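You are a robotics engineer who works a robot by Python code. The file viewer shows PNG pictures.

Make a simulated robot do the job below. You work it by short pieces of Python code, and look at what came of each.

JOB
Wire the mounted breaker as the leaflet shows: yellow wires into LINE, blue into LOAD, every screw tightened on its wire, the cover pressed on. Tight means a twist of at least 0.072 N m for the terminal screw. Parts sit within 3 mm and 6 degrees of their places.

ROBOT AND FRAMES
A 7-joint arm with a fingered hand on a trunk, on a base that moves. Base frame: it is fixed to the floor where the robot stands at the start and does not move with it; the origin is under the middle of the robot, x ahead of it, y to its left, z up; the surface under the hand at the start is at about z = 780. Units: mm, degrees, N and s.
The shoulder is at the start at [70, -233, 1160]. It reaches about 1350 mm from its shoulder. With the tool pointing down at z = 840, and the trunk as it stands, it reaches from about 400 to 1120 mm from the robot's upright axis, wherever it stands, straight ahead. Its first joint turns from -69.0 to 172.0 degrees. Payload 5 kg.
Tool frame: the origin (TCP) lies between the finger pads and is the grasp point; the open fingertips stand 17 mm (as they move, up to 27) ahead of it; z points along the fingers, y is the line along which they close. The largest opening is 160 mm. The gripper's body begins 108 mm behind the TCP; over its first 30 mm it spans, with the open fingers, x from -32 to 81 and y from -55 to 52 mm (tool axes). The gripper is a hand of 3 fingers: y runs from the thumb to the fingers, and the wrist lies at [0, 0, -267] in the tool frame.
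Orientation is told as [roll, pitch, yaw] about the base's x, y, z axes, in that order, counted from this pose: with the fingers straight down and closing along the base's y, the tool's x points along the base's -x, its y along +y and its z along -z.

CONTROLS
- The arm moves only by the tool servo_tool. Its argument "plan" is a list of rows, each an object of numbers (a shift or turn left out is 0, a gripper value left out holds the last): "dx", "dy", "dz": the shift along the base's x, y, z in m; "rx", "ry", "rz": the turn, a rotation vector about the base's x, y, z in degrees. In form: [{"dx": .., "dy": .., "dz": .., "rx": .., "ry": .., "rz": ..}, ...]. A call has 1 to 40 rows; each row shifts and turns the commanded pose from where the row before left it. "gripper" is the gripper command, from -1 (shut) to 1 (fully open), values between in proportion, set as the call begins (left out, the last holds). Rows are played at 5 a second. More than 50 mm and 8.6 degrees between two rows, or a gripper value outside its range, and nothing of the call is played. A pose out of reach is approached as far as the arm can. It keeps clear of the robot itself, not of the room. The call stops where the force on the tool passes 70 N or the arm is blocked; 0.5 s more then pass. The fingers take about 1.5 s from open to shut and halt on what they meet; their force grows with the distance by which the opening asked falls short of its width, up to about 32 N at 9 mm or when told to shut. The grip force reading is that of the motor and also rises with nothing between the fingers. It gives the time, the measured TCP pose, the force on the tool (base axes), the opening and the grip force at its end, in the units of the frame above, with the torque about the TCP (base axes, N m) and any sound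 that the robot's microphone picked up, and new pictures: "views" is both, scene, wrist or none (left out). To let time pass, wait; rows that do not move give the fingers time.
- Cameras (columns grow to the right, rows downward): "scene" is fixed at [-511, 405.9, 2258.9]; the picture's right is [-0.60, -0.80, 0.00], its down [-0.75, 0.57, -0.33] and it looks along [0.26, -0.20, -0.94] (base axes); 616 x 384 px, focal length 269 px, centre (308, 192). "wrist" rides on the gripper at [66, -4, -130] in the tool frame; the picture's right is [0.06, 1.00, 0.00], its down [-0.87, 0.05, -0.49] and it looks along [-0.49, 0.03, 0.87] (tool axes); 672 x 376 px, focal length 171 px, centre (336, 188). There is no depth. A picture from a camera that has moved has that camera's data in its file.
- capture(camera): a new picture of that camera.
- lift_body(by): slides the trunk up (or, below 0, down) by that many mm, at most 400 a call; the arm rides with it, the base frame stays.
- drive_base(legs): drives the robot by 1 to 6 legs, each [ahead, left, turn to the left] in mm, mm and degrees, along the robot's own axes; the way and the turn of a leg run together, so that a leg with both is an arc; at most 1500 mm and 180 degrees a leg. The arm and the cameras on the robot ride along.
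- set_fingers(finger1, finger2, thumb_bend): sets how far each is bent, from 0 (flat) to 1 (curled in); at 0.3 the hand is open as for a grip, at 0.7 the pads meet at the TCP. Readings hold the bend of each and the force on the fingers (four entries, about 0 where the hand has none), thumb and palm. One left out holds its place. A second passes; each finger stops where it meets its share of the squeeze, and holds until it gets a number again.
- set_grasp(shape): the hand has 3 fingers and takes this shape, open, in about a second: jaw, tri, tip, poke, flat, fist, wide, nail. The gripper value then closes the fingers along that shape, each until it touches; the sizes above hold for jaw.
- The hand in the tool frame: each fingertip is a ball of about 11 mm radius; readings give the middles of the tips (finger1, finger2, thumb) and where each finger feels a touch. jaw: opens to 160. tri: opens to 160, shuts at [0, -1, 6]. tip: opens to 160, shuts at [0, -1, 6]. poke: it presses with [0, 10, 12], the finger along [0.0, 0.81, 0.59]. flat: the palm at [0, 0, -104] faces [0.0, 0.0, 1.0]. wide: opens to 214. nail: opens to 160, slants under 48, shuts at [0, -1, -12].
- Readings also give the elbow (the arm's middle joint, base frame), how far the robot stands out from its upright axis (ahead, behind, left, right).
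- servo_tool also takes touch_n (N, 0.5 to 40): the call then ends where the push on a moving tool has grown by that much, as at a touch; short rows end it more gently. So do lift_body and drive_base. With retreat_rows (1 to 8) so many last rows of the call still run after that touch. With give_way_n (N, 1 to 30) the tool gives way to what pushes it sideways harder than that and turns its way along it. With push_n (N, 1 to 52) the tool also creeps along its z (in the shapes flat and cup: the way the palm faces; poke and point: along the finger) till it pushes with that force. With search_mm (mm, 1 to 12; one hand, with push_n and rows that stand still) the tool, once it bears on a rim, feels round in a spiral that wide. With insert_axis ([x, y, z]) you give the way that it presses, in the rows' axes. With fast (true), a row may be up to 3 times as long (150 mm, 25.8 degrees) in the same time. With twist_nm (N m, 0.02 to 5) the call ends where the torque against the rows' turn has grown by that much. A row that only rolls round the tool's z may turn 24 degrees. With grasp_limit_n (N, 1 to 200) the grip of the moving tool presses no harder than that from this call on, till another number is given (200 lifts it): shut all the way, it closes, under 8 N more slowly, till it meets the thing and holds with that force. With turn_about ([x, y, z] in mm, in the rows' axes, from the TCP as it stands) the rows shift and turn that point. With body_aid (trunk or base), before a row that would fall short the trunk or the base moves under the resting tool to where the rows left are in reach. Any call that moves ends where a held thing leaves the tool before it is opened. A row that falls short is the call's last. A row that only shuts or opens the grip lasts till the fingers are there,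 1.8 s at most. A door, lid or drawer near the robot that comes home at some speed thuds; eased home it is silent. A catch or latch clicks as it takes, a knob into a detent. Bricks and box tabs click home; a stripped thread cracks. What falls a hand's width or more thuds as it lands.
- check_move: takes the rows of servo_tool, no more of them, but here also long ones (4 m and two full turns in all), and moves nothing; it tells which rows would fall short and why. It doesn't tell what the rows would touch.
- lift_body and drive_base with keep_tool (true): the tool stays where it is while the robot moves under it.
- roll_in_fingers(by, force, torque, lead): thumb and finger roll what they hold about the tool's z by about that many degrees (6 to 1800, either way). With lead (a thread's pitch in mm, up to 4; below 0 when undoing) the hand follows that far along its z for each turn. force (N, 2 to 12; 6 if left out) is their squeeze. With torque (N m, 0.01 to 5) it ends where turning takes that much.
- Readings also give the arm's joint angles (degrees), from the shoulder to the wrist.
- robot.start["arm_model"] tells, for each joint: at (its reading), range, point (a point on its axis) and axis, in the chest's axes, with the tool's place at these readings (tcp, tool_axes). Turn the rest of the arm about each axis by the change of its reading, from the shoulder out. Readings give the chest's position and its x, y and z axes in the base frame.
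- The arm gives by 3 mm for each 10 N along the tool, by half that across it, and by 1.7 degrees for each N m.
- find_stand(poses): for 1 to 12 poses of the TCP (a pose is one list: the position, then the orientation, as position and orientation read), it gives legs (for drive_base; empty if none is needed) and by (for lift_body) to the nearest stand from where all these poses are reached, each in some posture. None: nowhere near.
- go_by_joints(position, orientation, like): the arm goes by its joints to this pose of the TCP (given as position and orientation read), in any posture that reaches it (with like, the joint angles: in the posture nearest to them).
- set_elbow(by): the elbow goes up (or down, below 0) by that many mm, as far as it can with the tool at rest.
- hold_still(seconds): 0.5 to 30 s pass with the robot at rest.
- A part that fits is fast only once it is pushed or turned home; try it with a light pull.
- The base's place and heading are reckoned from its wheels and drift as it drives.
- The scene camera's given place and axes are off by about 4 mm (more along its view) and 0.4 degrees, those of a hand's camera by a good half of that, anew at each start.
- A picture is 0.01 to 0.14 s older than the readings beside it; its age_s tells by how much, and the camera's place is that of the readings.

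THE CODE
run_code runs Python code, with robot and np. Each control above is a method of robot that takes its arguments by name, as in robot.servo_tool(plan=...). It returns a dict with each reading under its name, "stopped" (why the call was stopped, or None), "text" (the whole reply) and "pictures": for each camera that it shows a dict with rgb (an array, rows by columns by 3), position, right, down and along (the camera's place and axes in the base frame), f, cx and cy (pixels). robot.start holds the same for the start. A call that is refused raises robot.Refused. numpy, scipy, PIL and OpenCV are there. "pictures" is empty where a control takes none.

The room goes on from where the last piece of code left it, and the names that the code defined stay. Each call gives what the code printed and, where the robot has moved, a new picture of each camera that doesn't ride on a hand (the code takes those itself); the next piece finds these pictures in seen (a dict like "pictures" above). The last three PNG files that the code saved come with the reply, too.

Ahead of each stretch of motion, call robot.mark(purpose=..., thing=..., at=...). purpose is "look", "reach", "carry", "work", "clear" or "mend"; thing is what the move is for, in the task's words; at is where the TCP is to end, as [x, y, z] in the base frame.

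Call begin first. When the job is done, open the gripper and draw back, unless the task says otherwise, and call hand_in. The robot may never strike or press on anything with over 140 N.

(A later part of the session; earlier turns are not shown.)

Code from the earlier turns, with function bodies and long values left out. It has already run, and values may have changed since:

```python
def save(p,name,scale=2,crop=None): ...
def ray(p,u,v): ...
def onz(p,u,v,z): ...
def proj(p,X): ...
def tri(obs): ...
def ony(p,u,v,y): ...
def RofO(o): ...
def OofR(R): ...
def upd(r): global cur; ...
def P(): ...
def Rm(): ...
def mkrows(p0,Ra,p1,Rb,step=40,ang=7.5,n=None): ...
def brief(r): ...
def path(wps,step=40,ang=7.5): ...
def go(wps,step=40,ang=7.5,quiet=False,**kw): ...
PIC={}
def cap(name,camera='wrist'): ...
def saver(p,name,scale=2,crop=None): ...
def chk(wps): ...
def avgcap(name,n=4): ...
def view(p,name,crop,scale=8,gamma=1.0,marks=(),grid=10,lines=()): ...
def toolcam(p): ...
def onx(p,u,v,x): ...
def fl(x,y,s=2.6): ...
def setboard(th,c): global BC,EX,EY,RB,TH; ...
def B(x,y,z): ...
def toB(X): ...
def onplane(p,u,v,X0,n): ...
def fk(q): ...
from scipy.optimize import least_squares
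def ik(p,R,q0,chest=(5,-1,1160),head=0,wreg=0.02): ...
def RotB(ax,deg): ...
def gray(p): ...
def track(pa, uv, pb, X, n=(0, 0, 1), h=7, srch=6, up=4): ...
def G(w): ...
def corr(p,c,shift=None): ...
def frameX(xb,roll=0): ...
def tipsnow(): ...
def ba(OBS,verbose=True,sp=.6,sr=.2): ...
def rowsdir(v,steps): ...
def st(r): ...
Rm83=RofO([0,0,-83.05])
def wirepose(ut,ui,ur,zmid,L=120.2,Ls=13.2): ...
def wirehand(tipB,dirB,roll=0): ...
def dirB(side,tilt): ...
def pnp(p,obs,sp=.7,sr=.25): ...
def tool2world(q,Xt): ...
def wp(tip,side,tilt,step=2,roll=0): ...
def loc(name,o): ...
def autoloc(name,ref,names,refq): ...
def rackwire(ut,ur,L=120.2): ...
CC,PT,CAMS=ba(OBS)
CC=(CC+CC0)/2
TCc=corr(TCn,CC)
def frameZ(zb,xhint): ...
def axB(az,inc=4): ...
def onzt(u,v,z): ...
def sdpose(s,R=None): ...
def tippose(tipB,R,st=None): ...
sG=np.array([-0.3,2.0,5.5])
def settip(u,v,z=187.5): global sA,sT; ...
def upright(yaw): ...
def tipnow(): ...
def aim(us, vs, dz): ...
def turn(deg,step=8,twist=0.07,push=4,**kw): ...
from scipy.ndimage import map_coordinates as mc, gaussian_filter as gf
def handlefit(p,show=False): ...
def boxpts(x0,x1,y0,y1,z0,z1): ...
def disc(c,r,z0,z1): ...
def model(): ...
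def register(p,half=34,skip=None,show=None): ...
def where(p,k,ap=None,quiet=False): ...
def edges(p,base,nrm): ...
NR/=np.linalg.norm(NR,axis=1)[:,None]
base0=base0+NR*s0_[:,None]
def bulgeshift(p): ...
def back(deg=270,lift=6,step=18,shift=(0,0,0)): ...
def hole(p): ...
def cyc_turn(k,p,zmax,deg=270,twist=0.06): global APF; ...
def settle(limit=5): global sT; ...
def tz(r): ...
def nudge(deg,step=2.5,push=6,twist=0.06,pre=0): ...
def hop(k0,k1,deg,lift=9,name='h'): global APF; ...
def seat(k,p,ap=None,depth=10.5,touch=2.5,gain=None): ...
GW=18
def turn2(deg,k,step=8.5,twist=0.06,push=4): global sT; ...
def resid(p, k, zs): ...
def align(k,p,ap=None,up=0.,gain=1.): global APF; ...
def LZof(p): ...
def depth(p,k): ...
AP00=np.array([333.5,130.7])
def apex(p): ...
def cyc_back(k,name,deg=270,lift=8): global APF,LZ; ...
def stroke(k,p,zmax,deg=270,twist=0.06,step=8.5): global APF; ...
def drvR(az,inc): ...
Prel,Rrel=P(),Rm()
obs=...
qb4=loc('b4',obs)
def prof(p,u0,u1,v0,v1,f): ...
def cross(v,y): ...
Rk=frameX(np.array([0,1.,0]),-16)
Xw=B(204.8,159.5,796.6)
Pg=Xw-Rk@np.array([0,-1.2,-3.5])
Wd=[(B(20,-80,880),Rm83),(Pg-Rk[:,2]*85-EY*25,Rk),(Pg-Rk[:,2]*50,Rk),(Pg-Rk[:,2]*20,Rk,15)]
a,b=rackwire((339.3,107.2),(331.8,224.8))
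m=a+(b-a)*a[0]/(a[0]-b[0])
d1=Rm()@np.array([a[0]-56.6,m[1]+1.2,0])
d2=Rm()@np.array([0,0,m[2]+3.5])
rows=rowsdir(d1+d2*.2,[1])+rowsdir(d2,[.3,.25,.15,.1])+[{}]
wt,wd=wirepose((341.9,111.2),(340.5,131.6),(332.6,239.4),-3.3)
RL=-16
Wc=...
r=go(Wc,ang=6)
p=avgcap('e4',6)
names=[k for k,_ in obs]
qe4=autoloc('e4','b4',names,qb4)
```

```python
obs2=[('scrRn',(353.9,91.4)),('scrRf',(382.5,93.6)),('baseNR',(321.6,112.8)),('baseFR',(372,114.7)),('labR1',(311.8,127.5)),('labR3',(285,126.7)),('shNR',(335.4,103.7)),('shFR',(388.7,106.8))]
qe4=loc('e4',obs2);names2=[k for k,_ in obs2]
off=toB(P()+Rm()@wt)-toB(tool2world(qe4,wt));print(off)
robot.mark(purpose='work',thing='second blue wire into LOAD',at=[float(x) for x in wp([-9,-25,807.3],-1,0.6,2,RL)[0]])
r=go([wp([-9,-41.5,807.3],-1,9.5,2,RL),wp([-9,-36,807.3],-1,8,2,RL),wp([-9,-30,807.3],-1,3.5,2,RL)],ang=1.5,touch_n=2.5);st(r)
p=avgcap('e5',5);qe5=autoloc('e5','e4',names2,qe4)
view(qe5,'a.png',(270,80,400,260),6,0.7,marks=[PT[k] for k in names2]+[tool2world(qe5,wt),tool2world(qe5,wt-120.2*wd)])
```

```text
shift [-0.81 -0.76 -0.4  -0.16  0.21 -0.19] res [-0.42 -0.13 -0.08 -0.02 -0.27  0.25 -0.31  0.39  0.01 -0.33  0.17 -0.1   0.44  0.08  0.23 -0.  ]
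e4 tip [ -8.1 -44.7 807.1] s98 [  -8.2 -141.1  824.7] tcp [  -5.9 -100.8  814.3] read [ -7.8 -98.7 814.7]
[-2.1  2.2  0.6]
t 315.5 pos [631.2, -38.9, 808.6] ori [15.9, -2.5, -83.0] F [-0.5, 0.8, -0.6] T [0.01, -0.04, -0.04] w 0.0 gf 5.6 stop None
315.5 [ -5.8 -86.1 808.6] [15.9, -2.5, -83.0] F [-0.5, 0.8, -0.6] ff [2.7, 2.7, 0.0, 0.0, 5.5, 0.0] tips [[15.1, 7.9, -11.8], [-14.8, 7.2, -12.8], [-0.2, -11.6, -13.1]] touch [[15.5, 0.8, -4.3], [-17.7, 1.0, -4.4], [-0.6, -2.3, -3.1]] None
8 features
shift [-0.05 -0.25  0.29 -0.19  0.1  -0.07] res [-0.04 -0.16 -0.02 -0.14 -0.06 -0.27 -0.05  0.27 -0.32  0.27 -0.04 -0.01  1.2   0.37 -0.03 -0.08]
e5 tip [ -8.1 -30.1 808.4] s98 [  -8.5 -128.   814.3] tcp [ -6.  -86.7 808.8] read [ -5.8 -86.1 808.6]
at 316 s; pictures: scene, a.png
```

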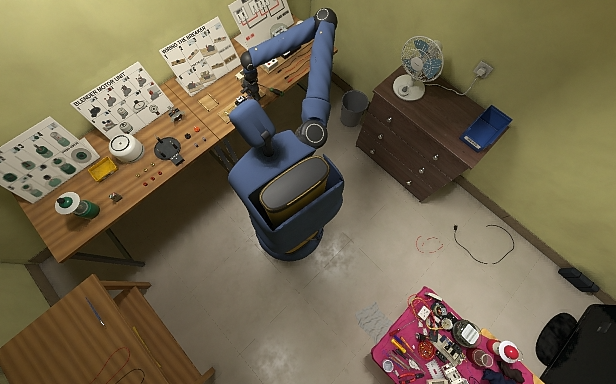

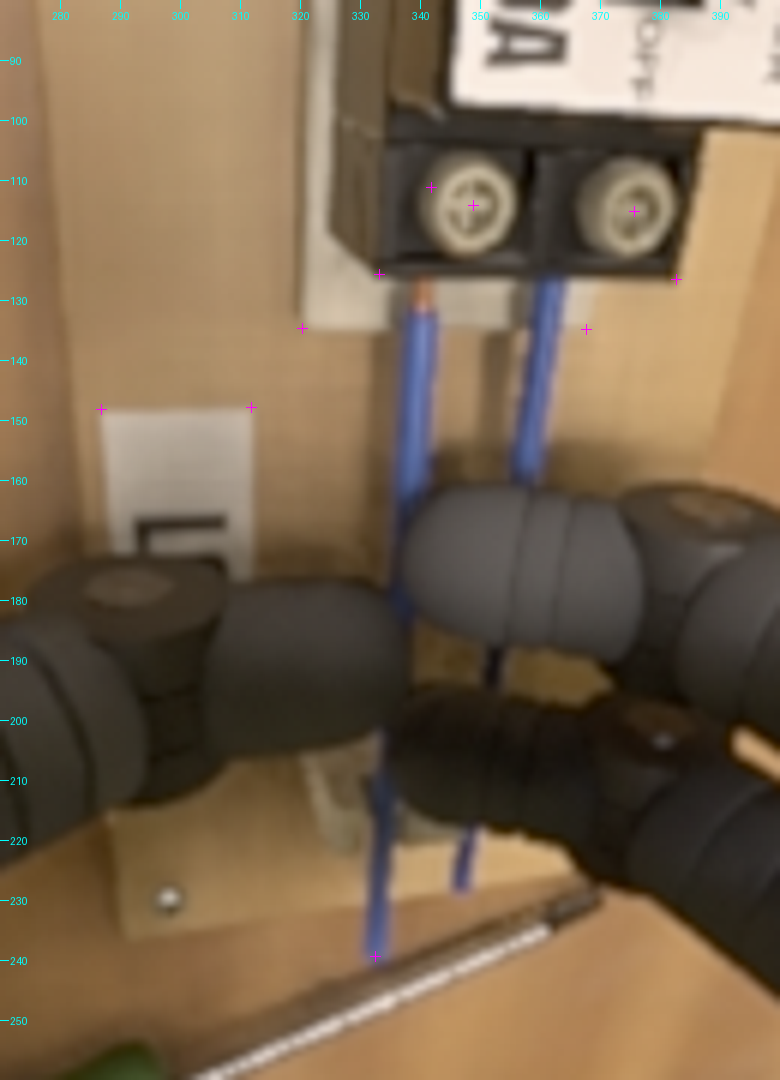

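```python
off=toB(P()+Rm()@wt)-toB(tool2world(qe5,wt));print(off)
r=go([wp([-9,-28,807.5],-1,2,2,RL),wp([-9,-26.5,807.5],-1,0.7,1.5,RL),wp([-9,-20.5,807.5],-1,0.7,1.5,RL)],ang=1.0,touch_n=5.5);st(r)
p=avgcap('e6',5);qe6=autoloc('e6','e5',names2,qe5)
vb=cross(*prof(PIC['e6'],331,334,237,249,lambda a:a[...,2]/a.sum(-1)));print(vb,toB(onz(qe6,332.5,vb,807.7)))
view(qe6,'a.png',(290,100,390,260),7,0.7,marks=[B(9,-145.5,807.7),B(-9,-145.5,807.7),PT['bsNR']])
```

```text
[0.2 0.6 0.1]
t 317.5 pos [628.4, -28.2, 803.3] ori [16.0, -0.5, -82.8] F [1.1, -2.2, 1.5] T [0.03, -0.01, -0.03] w 0.0 gf 4.6 stop None
317.5 [ -7.2 -75.2 803.3] [16.0, -0.5, -82.8] F [1.1, -2.2, 1.5] ff [2.7, 2.7, 0.1, 0.1, 6.1, 0.0] tips [[15.1, 7.9, -11.8], [-14.8, 7.2, -12.8], [-0.2, -10.9, -14.3]] touch [[15.6, 0.5, -4.8], [-15.1, 0.7, -5.1], [-3.3, -2.4, -4.8]] None
8 features
shift [-0.46 -0.91  0.36 -0.21  0.29  0.  ] res [-0.21 -0.21  0.06 -0.09 -0.21  0.58  0.03 -0.47 -0.04 -0.11 -0.23  0.03  1.71  1.82 -0.02  0.05]
e6 tip [ -9.3 -21.2 806.6] s98 [  -9.2 -119.2  808.9] tcp [ -6.9 -77.7 805. ] read [ -7.2 -75.2 803.3]
241.7133338231864 [  -8.4 -146.7  807.7]
at 318 s; pictures: scene, a.png
```

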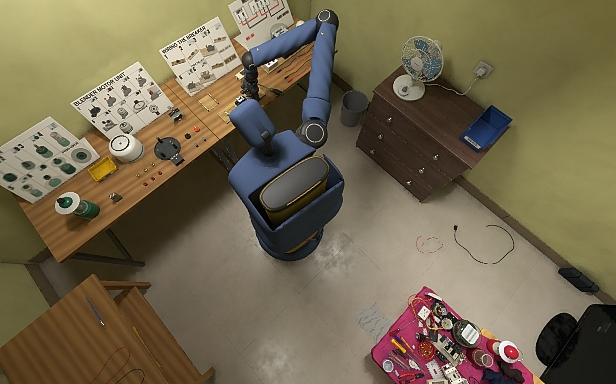

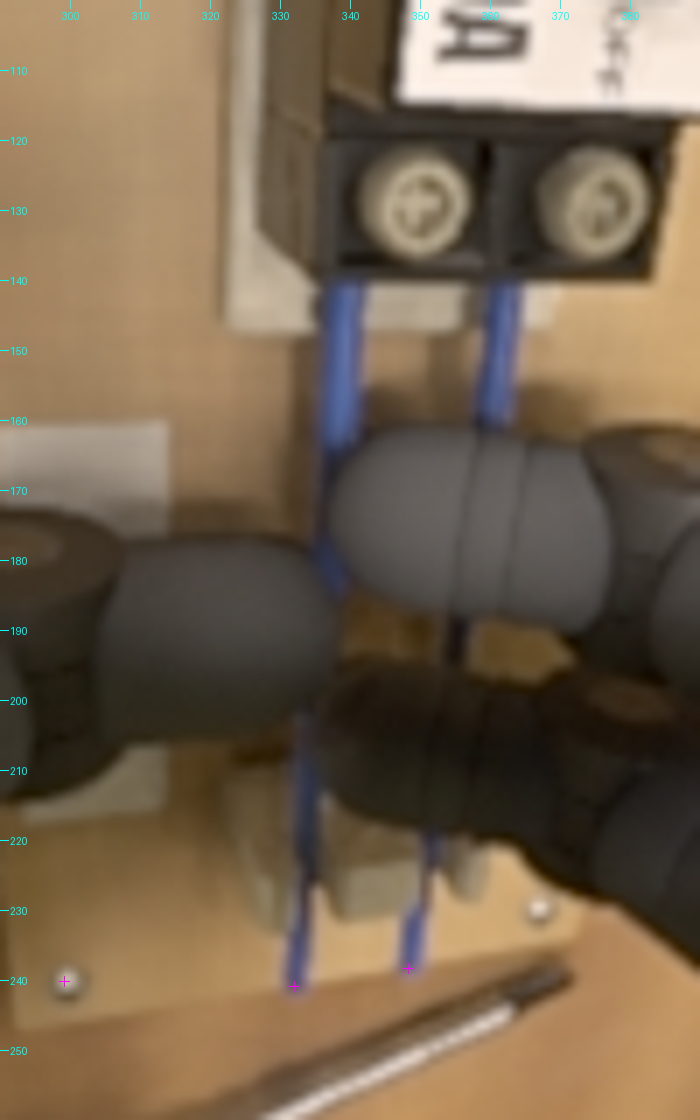

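```python
robot.mark(purpose='clear',thing='second blue wire',at=[float(x) for x in P()-Rm()[:,2]*24])
r=upd(robot.servo_tool(plan=[dict(dz=0.0005)],gripper=G(7),grasp_limit_n=200));st(r)
r=upd(robot.servo_tool(plan=rowsdir(-Rm()[:,2],[8,16])));
p=avgcap('e7',4);qe7=autoloc('e7','e6',names2[:6],qe6);view(qe7,'a.png',(290,100,390,250),7,0.7,marks=[B(9,-145.5,807.7),B(-9,-145.5,807.7),PT['bsNR']])
# the screwdriver as it lies, from the picture taken on leaving it
q=corr(PIC['d4'],CC);view(q,'b.png',(235,50,345,200),7,0.7)
```

```text
318.6 [ -7.3 -74.8 803.1] [16.0, -0.5, -82.8] F [-0.7, -0.2, -0.2] ff [0.0, 0.0, 0.0, 0.1, 0.0, 0.0] tips [[14.9, 14.8, -12.0], [-15.3, 14.5, -11.3], [-0.4, -15.2, -13.1]] touch None None
6 features
shift [-0.63 -0.6   0.06 -0.25  0.13 -0.2 ] res [ 0.07  0.09 -0.15 -0.17 -0.14 -0.18  0.13  0.8   0.08  0.14 -0.14 -0.1 ]
e7 tip [-16.6 -19.7 829.8] s98 [ -16.8 -117.7  832.1] tcp [-14.4 -76.2 828.2] read [-14.1 -75.3 827.8]
at 319 s; pictures: scene, a.png, b.png
```

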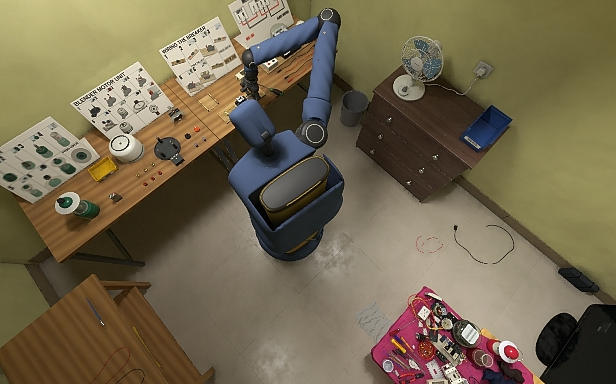

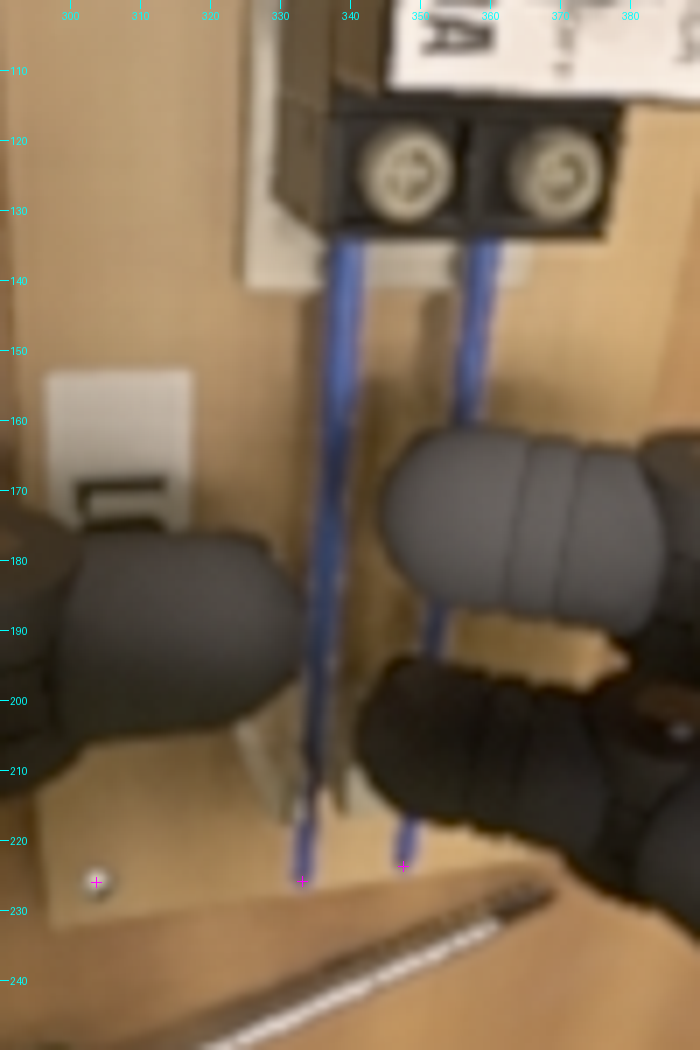

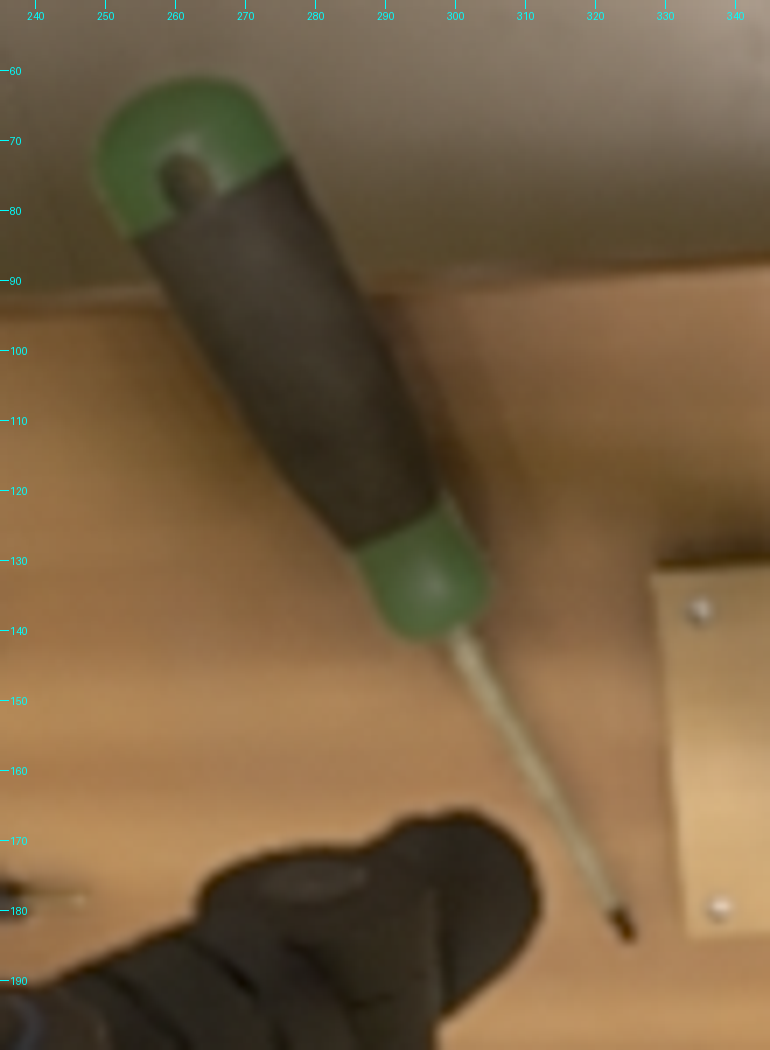

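```python
q=pnp(PIC['d4'],[(PT['bsNR'],np.array([335,137.1])),(PT['bsFR'],np.array([337.8,179.7]))])
T_=toB(onz(q,325.3,184.6,782.3));C_=toB(onz(q,299.5,138.5,790.5));M_=toB(onz(q,265.0,78.3,797.6));print(T_,C_,M_)
print(toB(onz(qe7,369,227,782.3)))
print('az',np.degrees(np.arctan2(T_[1]-M_[1],T_[0]-M_[0])))
print('release: tcp',toB(Prel),'grip pt',toB(Prel+Rrel@sG),'edge',toB(onz(q,320,90,777)))
```

```text
shift [ 0.19 -0.05  0.08 -0.03 -0.15 -0.04] res [ 0.06  0.09 -0.11  0.01]
[  56.6 -180.8  782.3] [ -42.5 -210.6  790.5] [-124.1 -236.   797.6]
[  56.1 -182.6  782.3]
az 16.99699665336928
release: tcp [-126.5 -237.9  796.7] grip pt [-121.7 -234.6  796.8] edge [-104.3 -172.3  777. ]
at 319 s; pictures: none, as the robot has not moved
```

```python
SDa=axB(17,4.5);SDb=np.array([56.4,-181.7,782.3])-206*SDa;SDb[1]+=0.4;print(SDb)
Rz=frameZ(SDa,[0,0,-1]);Rh=RofO([0,-45,24])
robot.mark(purpose='reach',thing='screwdriver',at=[float(x) for x in sdpose(26.5)])
Wa=[(B(-30,-90,880),RofO([10,0,-70])),(B(-70,-160,920),RofO([0,-12,-10]))]
Wb=[(B(*(SDb+[-14,-4,52])),Rh),(sdpose(-22),Rz,20)]
chk(Wa+Wb+[(sdpose(26.5),Rz)])
r=go(Wa,ang=8)
r=upd(robot.set_grasp(shape='jaw'))
r=go(Wb,ang=6,gripper=G(44));st(r);print(r['joint angles'])
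p=avgcap('f1',4);q=corr(p,CC);view(q,'a.png',(250,110,430,250),6,0.6,marks=[B(*SDb),B(*(SDb+17*SDa))])
```

```text
[-140.  -241.3  798.5]
every row is in reach
fingertips at the last pose, as now bent (base frame): [[518.0, -196.0, 783.0], [520.0, -195.0, 813.0], [530.0, -222.0, 798.0]]
t 322.0 pos [575.0, -120.8, 919.5] ori [-0.1, -11.8, -9.7] F [0.3, 0.5, -0.5] T [0.0, 0.01, -0.03] w 6.4 gf 0.1 stop None
t 326.6 pos [491.9, -223.8, 802.2] ori [-0.4, -85.6, 24.5] F [-0.2, -0.8, 0.0] T [-0.01, 0.01, -0.01] w 43.8 gf 0.1 stop None
326.6 [-166.4 -252.8  802.2] [-0.4, -85.6, 24.5] F [-0.2, -0.8, 0.0] ff [0.0, 0.0, 0.0, 0.0, 0.0, 0.0] tips [[14.8, 33.7, 6.3], [-14.9, 33.3, 5.9], [-0.4, -33.6, 4.5]] touch None None
[87.4, 97.6, -143.8, 130.4, 41.7, 3.1, -33.2]
at 327 s; pictures: scene, a.png
```

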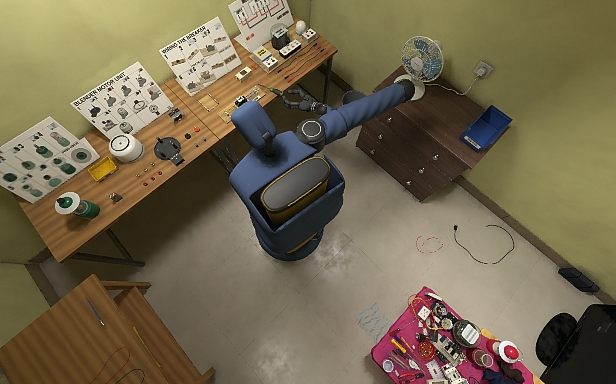

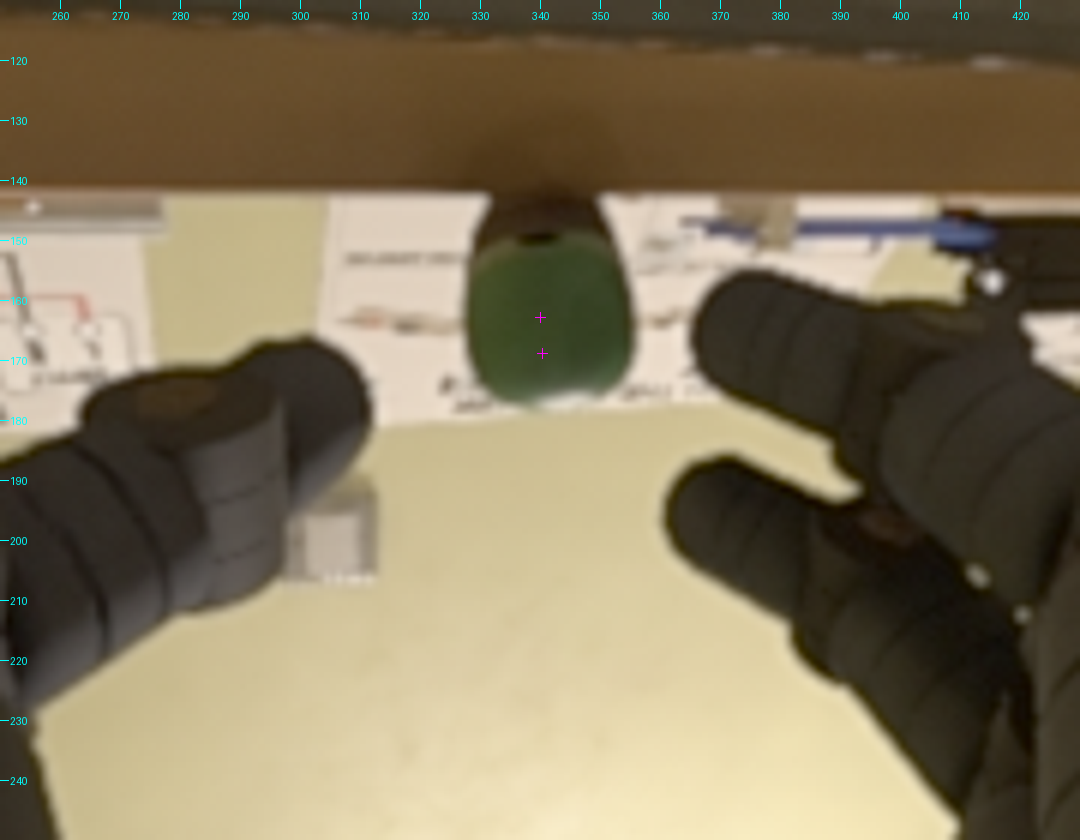

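```python
SDb=SDb+RB.T@Rz[:,1]*1.2
r=go([(sdpose(15),Rz,12),(sdpose(26.5),Rz,4)],touch_n=4);st(r)
p=avgcap('f2',4);print(hole(p));view(p,'a.png',(280,130,410,240),8,0.6);view(PIC['d3'],'b.png',(280,130,410,240),8,0.6)
```

```text
t 329.1 pos [536.9, -200.6, 796.5] ori [0.9, -85.6, 23.1] F [0.0, -0.3, -0.1] T [0.0, 0.03, 0.0] w 43.8 gf 0.1 stop None
329.1 [-118.9 -235.2  796.5] [0.9, -85.6, 23.1] F [0.0, -0.3, -0.1] ff [0.1, 0.1, 0.0, 0.0, 0.0, 0.0] tips [[14.8, 33.7, 6.3], [-14.9, 33.3, 5.9], [-0.4, -33.6, 4.5]] touch None None
[338.  171.7]
at 329 s; pictures: scene, a.png, b.png
```

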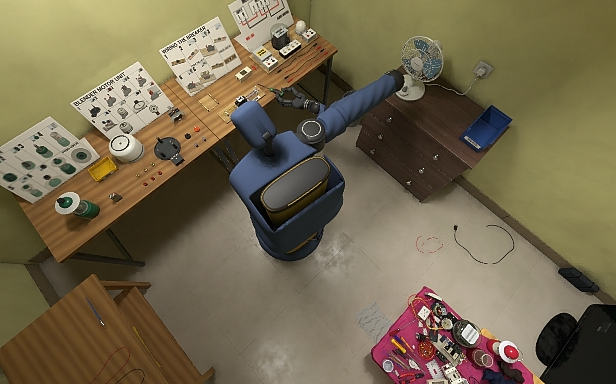

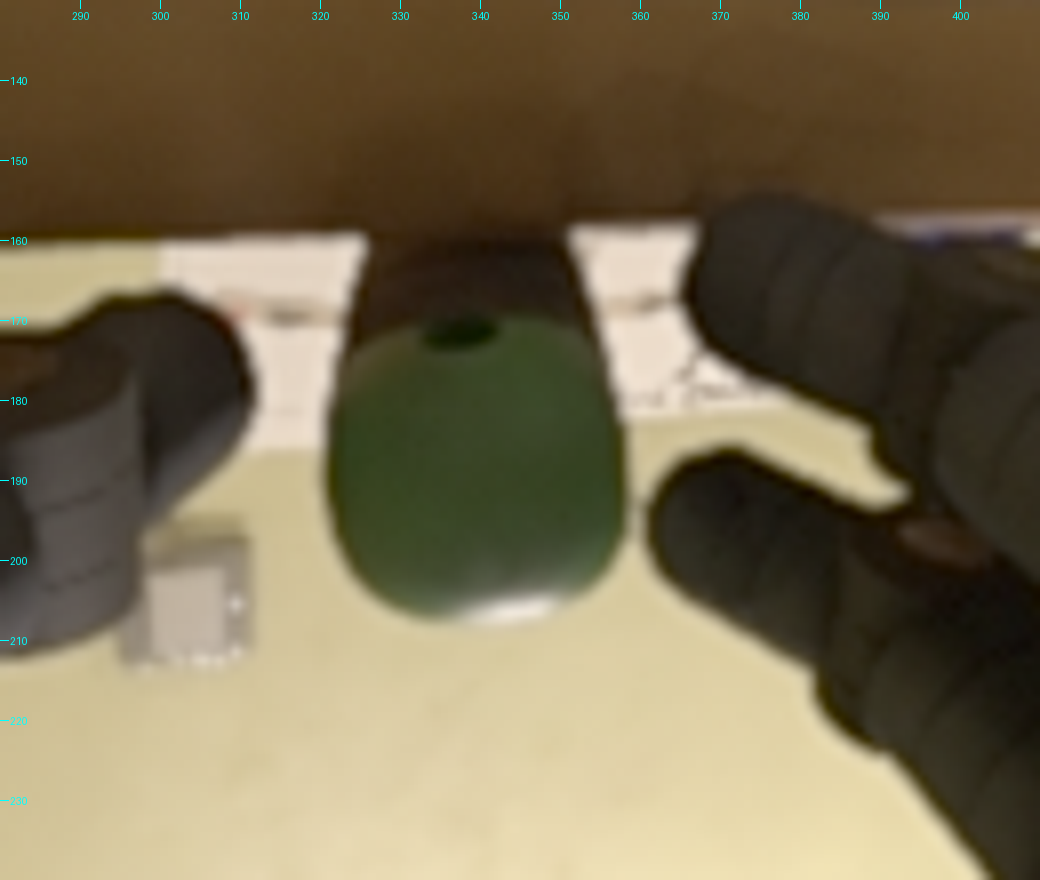

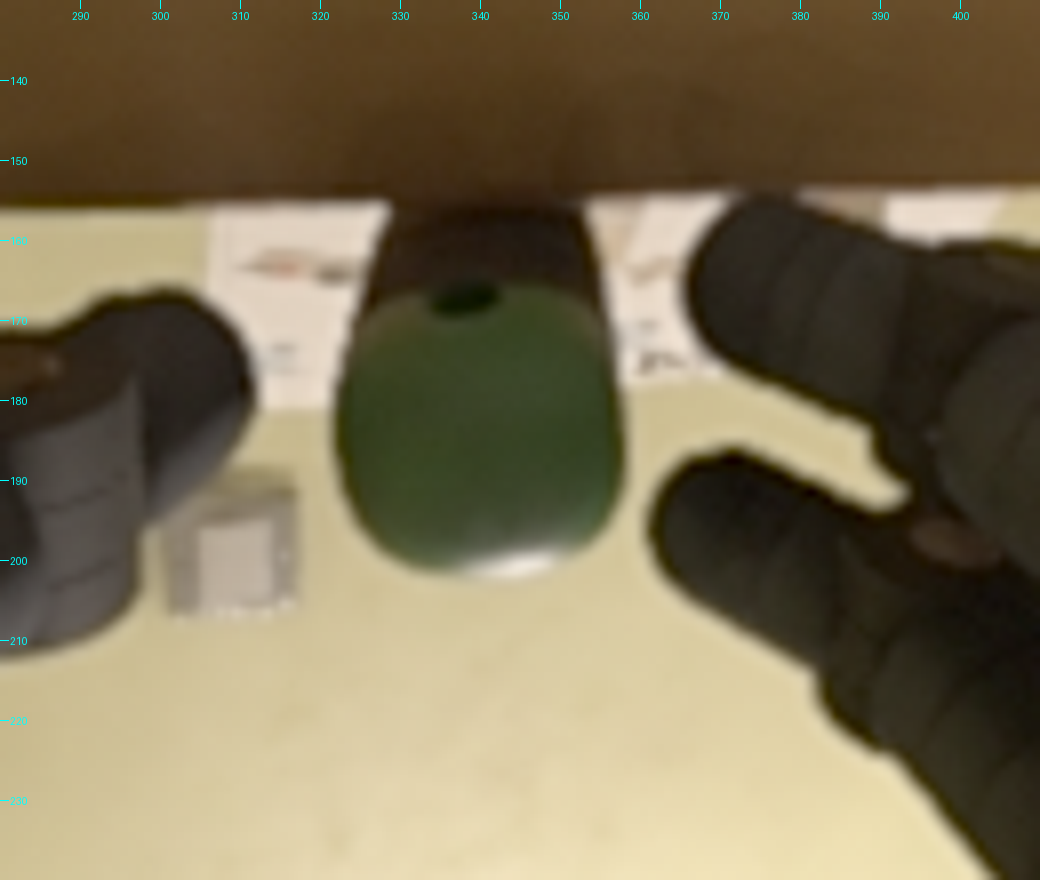

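```python
r=upd(robot.servo_tool(plan=[{}],gripper=G(GW),grasp_limit_n=18));st(r);print(r['grip_width'],r['gripper_force'])
p=avgcap('f3',3);print(hole(p))
LZ=184.;sT=np.array([2.,0,LZ]);BLUE=True
W2=[tippose([56,-181,799],frameZ(axB(17,16),[0,0,-1]),20),tippose([52,-150,840],frameZ(axB(17,50),[0,0,-1])),tippose([40,-95,868],RofO([0,0,28]))]
sT0=sT.copy();sT=np.array([5.,-3,LZ]);sA=(sT-sG)/np.linalg.norm(sT-sG)
W3=[tippose([25,-60,868],upright(105)),tippose([9,-36,864],upright(181))]
chk(W2+W3);print(len(path(W2,40,6)),len(path(W3,40,8.4)))
```

```text
330.2 [-119.1 -234.9  796.3] [0.9, -85.6, 23.0] F [0.16, 0.22, -0.14] ff [6.1, 7.7, 0.1, 0.0, 14.1, 0.0] tips [[14.9, 22.2, 6.3], [-14.9, 23.4, 6.3], [-0.5, -23.2, 4.1]] touch [[8.6, 16.1, 6.1], [-10.9, 15.9, 5.7], [1.1, -13.7, 3.9]] None
26.1 17.9
[340.7 172.4]
every row is in reach
fingertips at the last pose, as now bent (base frame): [[655.0, -7.0, 1042.0], [625.0, -8.0, 1043.0], [639.0, 38.0, 1044.0]]
16 24
at 330 s; pictures: scene
```

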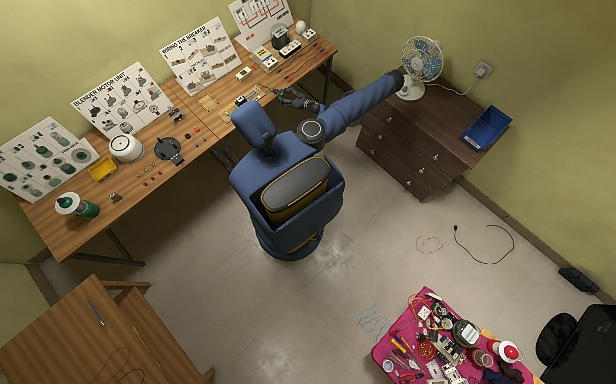

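```python
robot.mark(purpose='carry',thing='screwdriver to the far LOAD screw',at=[float(x) for x in W3[-1][0]])
r=go(W2,ang=6);print(r['finger forces'],r['grip_width'])
p=avgcap('f4',3);print(hole(p),apex(p),LZof(p));view(p,'a.png',(290,110,390,220),8,0.7,marks=[apex(p)])
```

```text
t 333.9 pos [679.9, -40.4, 1052.4] ori [0.0, 0.0, 27.7] F [1.1, -0.8, -0.5] T [0.02, -0.03, 0.01] w 24.6 gf 18.0 stop None
[7.9, 9.8, 0.0, 0.0, 14.4, 0.1] 24.6
[340.6 172.5] [335.8 135.6] 179.99975690573513
at 334 s; pictures: scene, a.png
```

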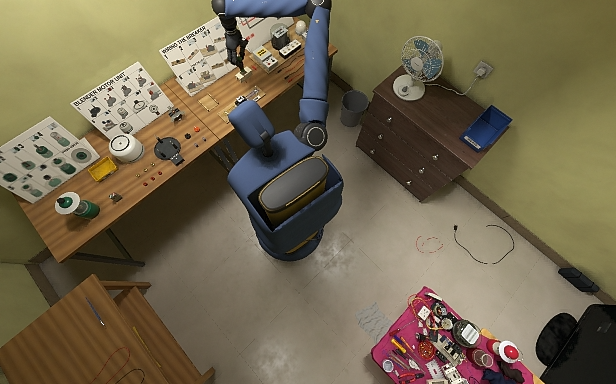

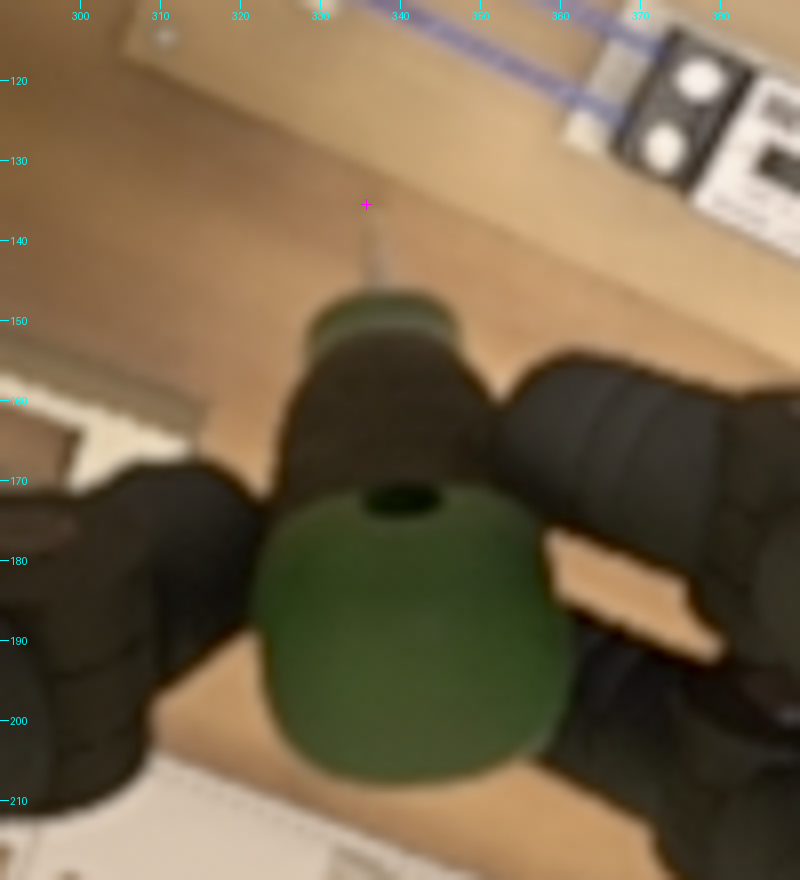

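```python
def bulgeshift(p):
    a=np.asarray(p['rgb'],float);ch=(a[...,1]-a[...,0])/(a[...,1]+a[...,0]+10)
    def sc(x):
        b=base0+x;i=b-NR*1.0;o=b+NR*1.0
        return np.sum(np.clip(mc(ch,[i[:,1]-.5,i[:,0]-.5],order=1)-mc(ch,[o[:,1]-.5,o[:,0]-.5],order=1),0,.15))
    g=np.arange(-3,5.1,.25);x=np.array(max([(sc([i,j]),i,j) for i in g for j in g])[1:])
    s,w_=edges(p,base0+x,NR);x=x+least_squares(lambda x:np.r_[(NR@x-s)*w_,x*.3],[0,0],loss='cauchy',f_scale=.25).x
    return x,None
p=avgcap('f4',8);x=bulgeshift(p)[0];print(x,apex(p));view(p,'a.png',(320,125,355,160),26,0.8,marks=[apex(p)]+list(base0+x))
LZ=180.;settip(*apex(p),LZ)
```

```text
[1.5 3.2] [336.1 135.3]
tip [  1.   -1.5 180. ] axis [  0.8  -2.  100. ]
at 334 s; pictures: a.png
```

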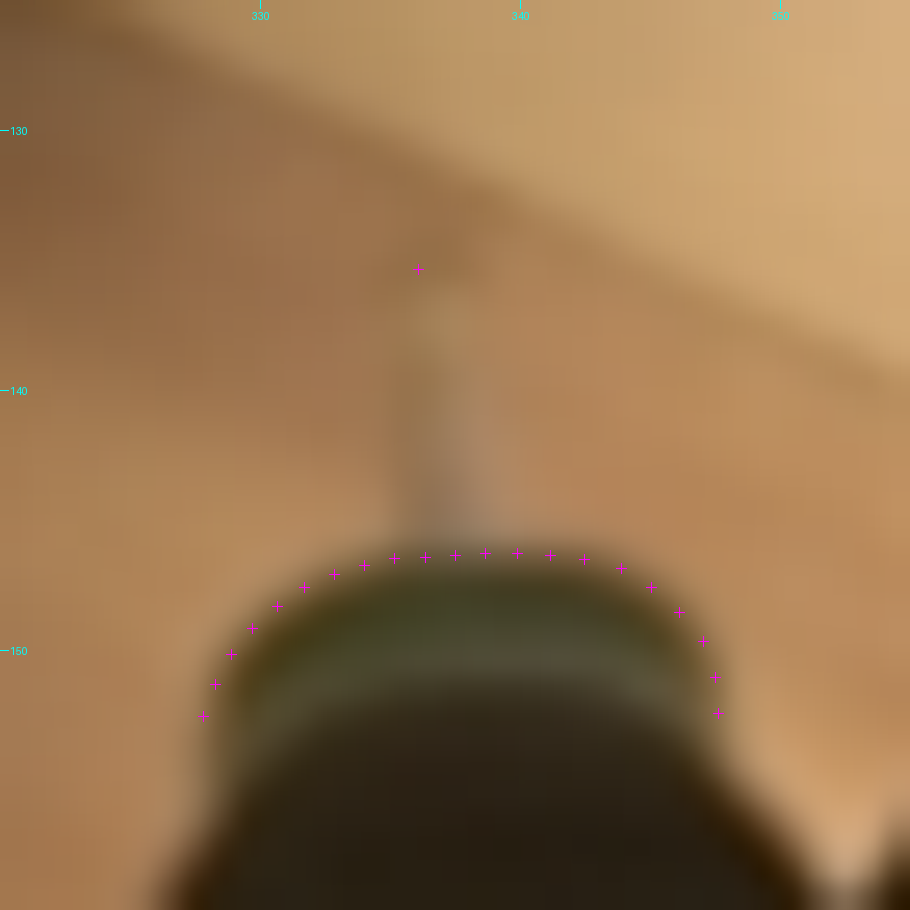

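```python
def hic(p,name,crop=(326,124,348,148),s=40,marks=()):
    q=dict(p);a=np.asarray(p['rgb'],float);c=a[crop[1]:crop[3]-3,crop[0]:crop[2]]
    lo=np.percentile(c,1,axis=(0,1));hi=np.percentile(c,99,axis=(0,1));q['rgb']=np.clip((a-lo)/(hi-lo)*255,0,255);view(q,name,crop,s,1.0,marks=marks,grid=2)
p=avgcap('f4',16);hic(p,'a.png',marks=[apex(p)])
with np.printoptions(precision=0,linewidth=200): print(np.arange(331,343));print(np.c_[np.arange(130,146),np.asarray(p['rgb'])[130:146,331:343,0]])
```

```text
[331 332 333 334 335 336 337 338 339 340 341 342]
[[130. 132. 132. 133. 138. 146. 158. 167. 174. 178. 180. 181. 183.]
 [131. 136. 136. 134. 134. 135. 141. 151. 163. 170. 177. 180. 183.]
 [132. 138. 138. 136. 137. 136. 136. 138. 143. 153. 166. 174. 179.]
 [133. 138. 138. 138. 139. 137. 136. 137. 142. 147. 154. 161. 169.]
 [134. 137. 138. 139. 138. 135. 132. 135. 145. 152. 154. 155. 157.]
 [135. 136. 137. 138. 134. 131. 132. 136. 145. 155. 158. 157. 157.]
 [136. 136. 138. 138. 135. 136. 141. 148. 152. 158. 161. 160. 161.]
 [137. 138. 140. 141. 140. 140. 145. 154. 156. 160. 162. 163. 164.]
 [138. 141. 142. 143. 141. 138. 141. 150. 155. 159. 162. 164. 166.]
 [139. 143. 143. 144. 141. 134. 136. 145. 154. 158. 160. 163. 166.]
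 [140. 144. 145. 144. 141. 134. 135. 145. 154. 157. 160. 162. 164.]
 [141. 147. 146. 146. 142. 134. 135. 144. 155. 158. 161. 163. 164.]
 [142. 153. 152. 150. 145. 135. 134. 142. 154. 160. 163. 164. 165.]
 [143. 159. 158. 156. 149. 134. 129. 136. 149. 159. 163. 164. 165.]
 [144. 164. 163. 161. 153. 135. 125. 131. 145. 157. 161. 163. 165.]
 [145. 166. 162. 157. 146. 126. 116. 121. 130. 140. 144. 147. 151.]]
at 334 s; pictures: a.png
```

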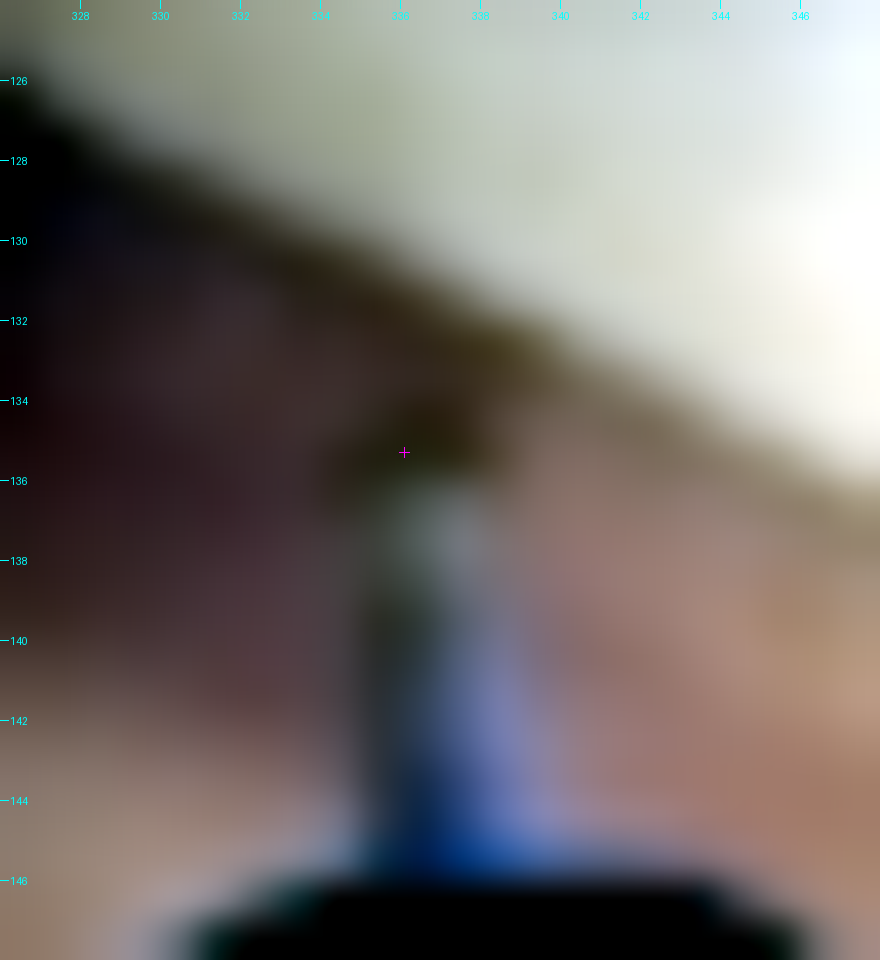

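```python
AP00=AP00+[0.4,-0.2];settip(*apex(p),LZ);sD=np.array([2.5,-2.,LZ]);sA=(sD-sG)/np.linalg.norm(sD-sG)
W3=[tippose([26,-62,866],upright(100)),tippose([11,-36,856],upright(168)),tippose([9,-29.6,833],upright(181),12)]
r=go(W3,ang=8.4);print(tipnow(),r['joint angles'],r["joints allow a turn about the tool's z of"],r['finger forces'])
p=avgcap('g5',6);APF=apex(p);settip(*APF,LZ);where(p,'Rf');print(hole(p));view(p,'a.png',(313,115,355,155),20,0.8,marks=[APF])
```

```text
tip [  1.5  -0.8 180. ] axis [  1.   -1.6 100. ]
t 338.5 pos [639.2, 22.1, 1013.0] ori [1.2, -0.6, -178.7] F [0.2, -1.5, -0.2] T [0.06, -0.01, -0.02] w 24.5 gf 17.6 stop None
[  8.9 -29.4 833. ] [136.2, 30.5, -129.9, 110.0, -66.1, 31.8, -109.4] [280.0, -60.0] [7.9, 9.8, 0.0, 0.0, 14.5, 0.1]
tip [  1.2  -0.2 180. ] axis [  0.9  -1.3 100. ]
reg [0.14 0.04] apex [336.84 135.28] screw px [335.93 134.29] tip [  9.19 -30.76 834.05] err [ 0.19 -1.46]
[340.5 172.5]
at 338 s; pictures: scene, a.png
```

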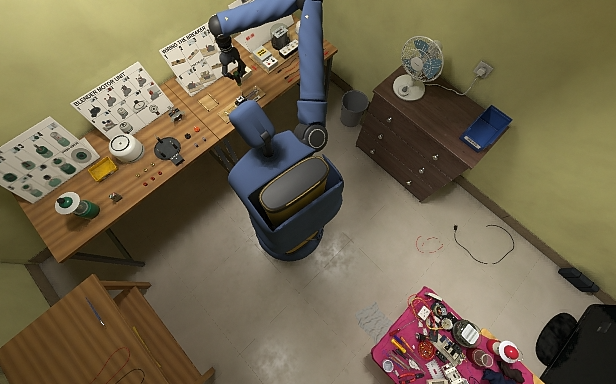

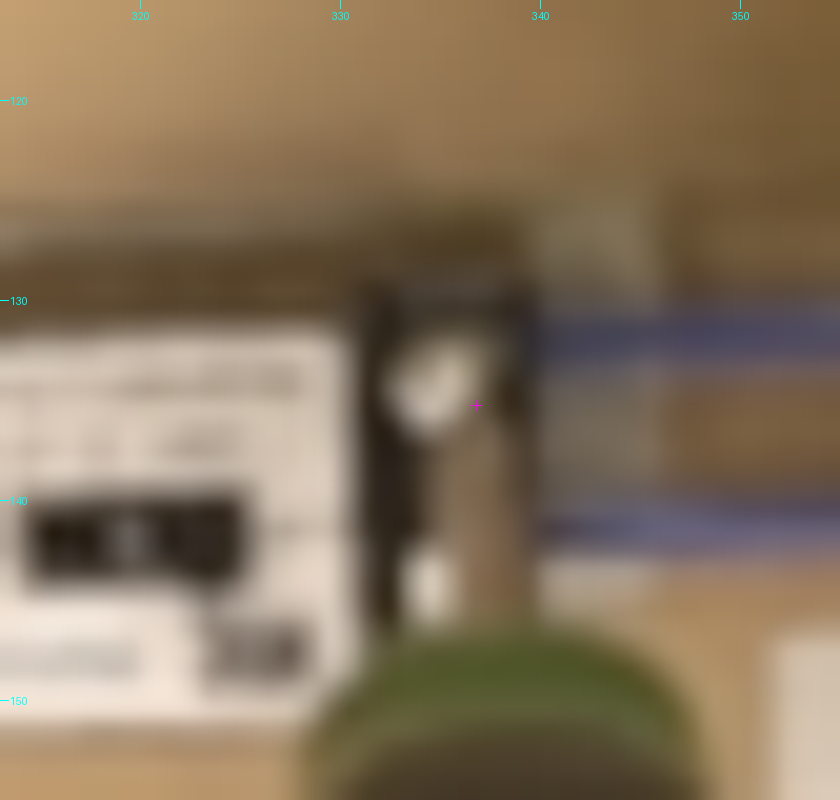

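```python
robot.mark(purpose='reach',thing='far LOAD screw',at=[float(x) for x in P()-[0,0,11]])
r=upd(robot.servo_tool(plan=rowsdir(RB@np.array([-0.1,1.7,-5.]),[.5,.5])+[{}]))
p=avgcap('g6',6);APF=apex(p);settip(*APF,LZ);where(p,'Rf');print(tipnow(),hole(p));view(p,'a.png',(320,120,352,152),25,0.8,marks=[APF])
```

```text
tip [  0.7  -0.1 180. ] axis [  0.6  -1.2 100. ]
reg [ 0.48 -1.16] apex [336.89 135.58] screw px [336.57 134.37] tip [  7.26 -29.74 826.99] err [-1.74 -0.44]
[  7.6 -28.4 827.7] [340.6 172.5]
at 339 s; pictures: scene, a.png
```

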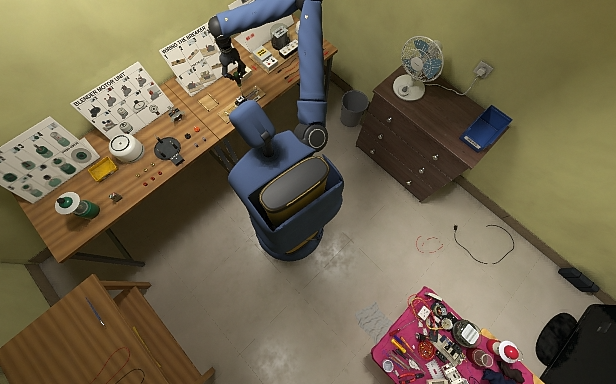

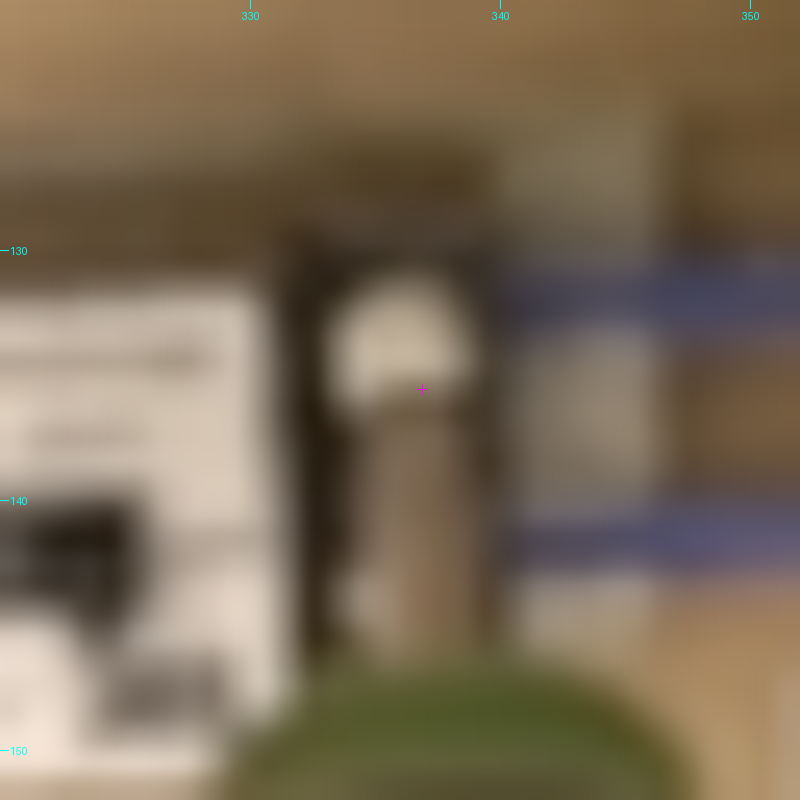

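```python
r=upd(robot.servo_tool(plan=rowsdir(RB@np.array([1.6,0.6,0.]),[1])+[{}]+rowsdir([0,0,-1],[1.5]*7),touch_n=3));print(tipnow(),r['force'],r['stopped'])
p=avgcap('last',6);depth(p,'Rf');print(hole(p));view(p,'a.png',(320,120,352,152),25,0.8,marks=[apex(p)])
```

```text
[  9.6 -28.2 825.5] [-0.3, 0.1, -0.8] stopped in row 6: the force on the tool changed by as much as was asked; the commanded pose now lies on the row's line, as far along as the tool got
reg [ 0.41 -1.07] apex [337.28 135.7 ] screw px [337.24 135.59] tip [  8.72 -29.37 824.83] err [-0.28 -0.07]
LZ 180.1 true tip z 825.0
[340.4 172.5]
at 341 s; pictures: scene, a.png
```

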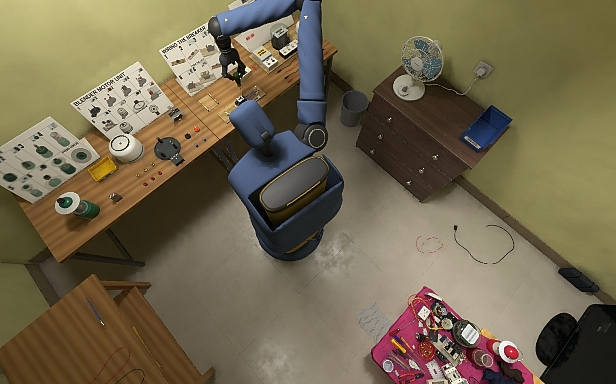

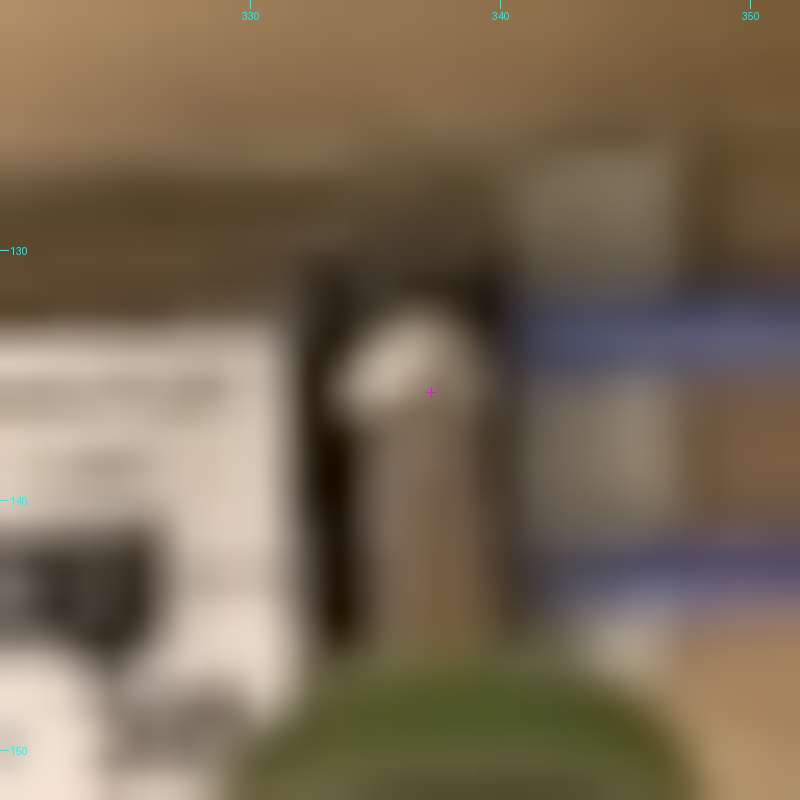

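```python
robot.mark(purpose='work',thing='far LOAD screw',at=[float(x) for x in P()])
settip(*apex(p),LZ)
r=turn2(272,'Rf');APF=proj(TCc,sD)
p=avgcap('last',4);depth(p,'Rf');view(p,'b.png',(320,120,352,152),25,0.8,marks=[apex(p)]);print(hole(p))
```

```text
tip [  0.6   0.6 180. ] axis [  0.5  -0.8 100. ]
347.8 tip [  7.1 -28.1 824.8] ori [1.0, -0.5, -90.9] F [-0.7, 0.3, 2.8] T [0.04, 0.11, 0.02] j7 160.1 ff [8.6, 10.0, 0.0, 0.1, 15.1, 0.1] w 24.5 None []
reg [ 0.36 -1.69] apex [336.38 133.55] screw px [336.36 134.08] tip [  9.09 -28.55 824.39] err [0.09 0.75]
LZ 178.6 true tip z 826.0
[337.1 173.2]
at 348 s; pictures: scene, b.png
```

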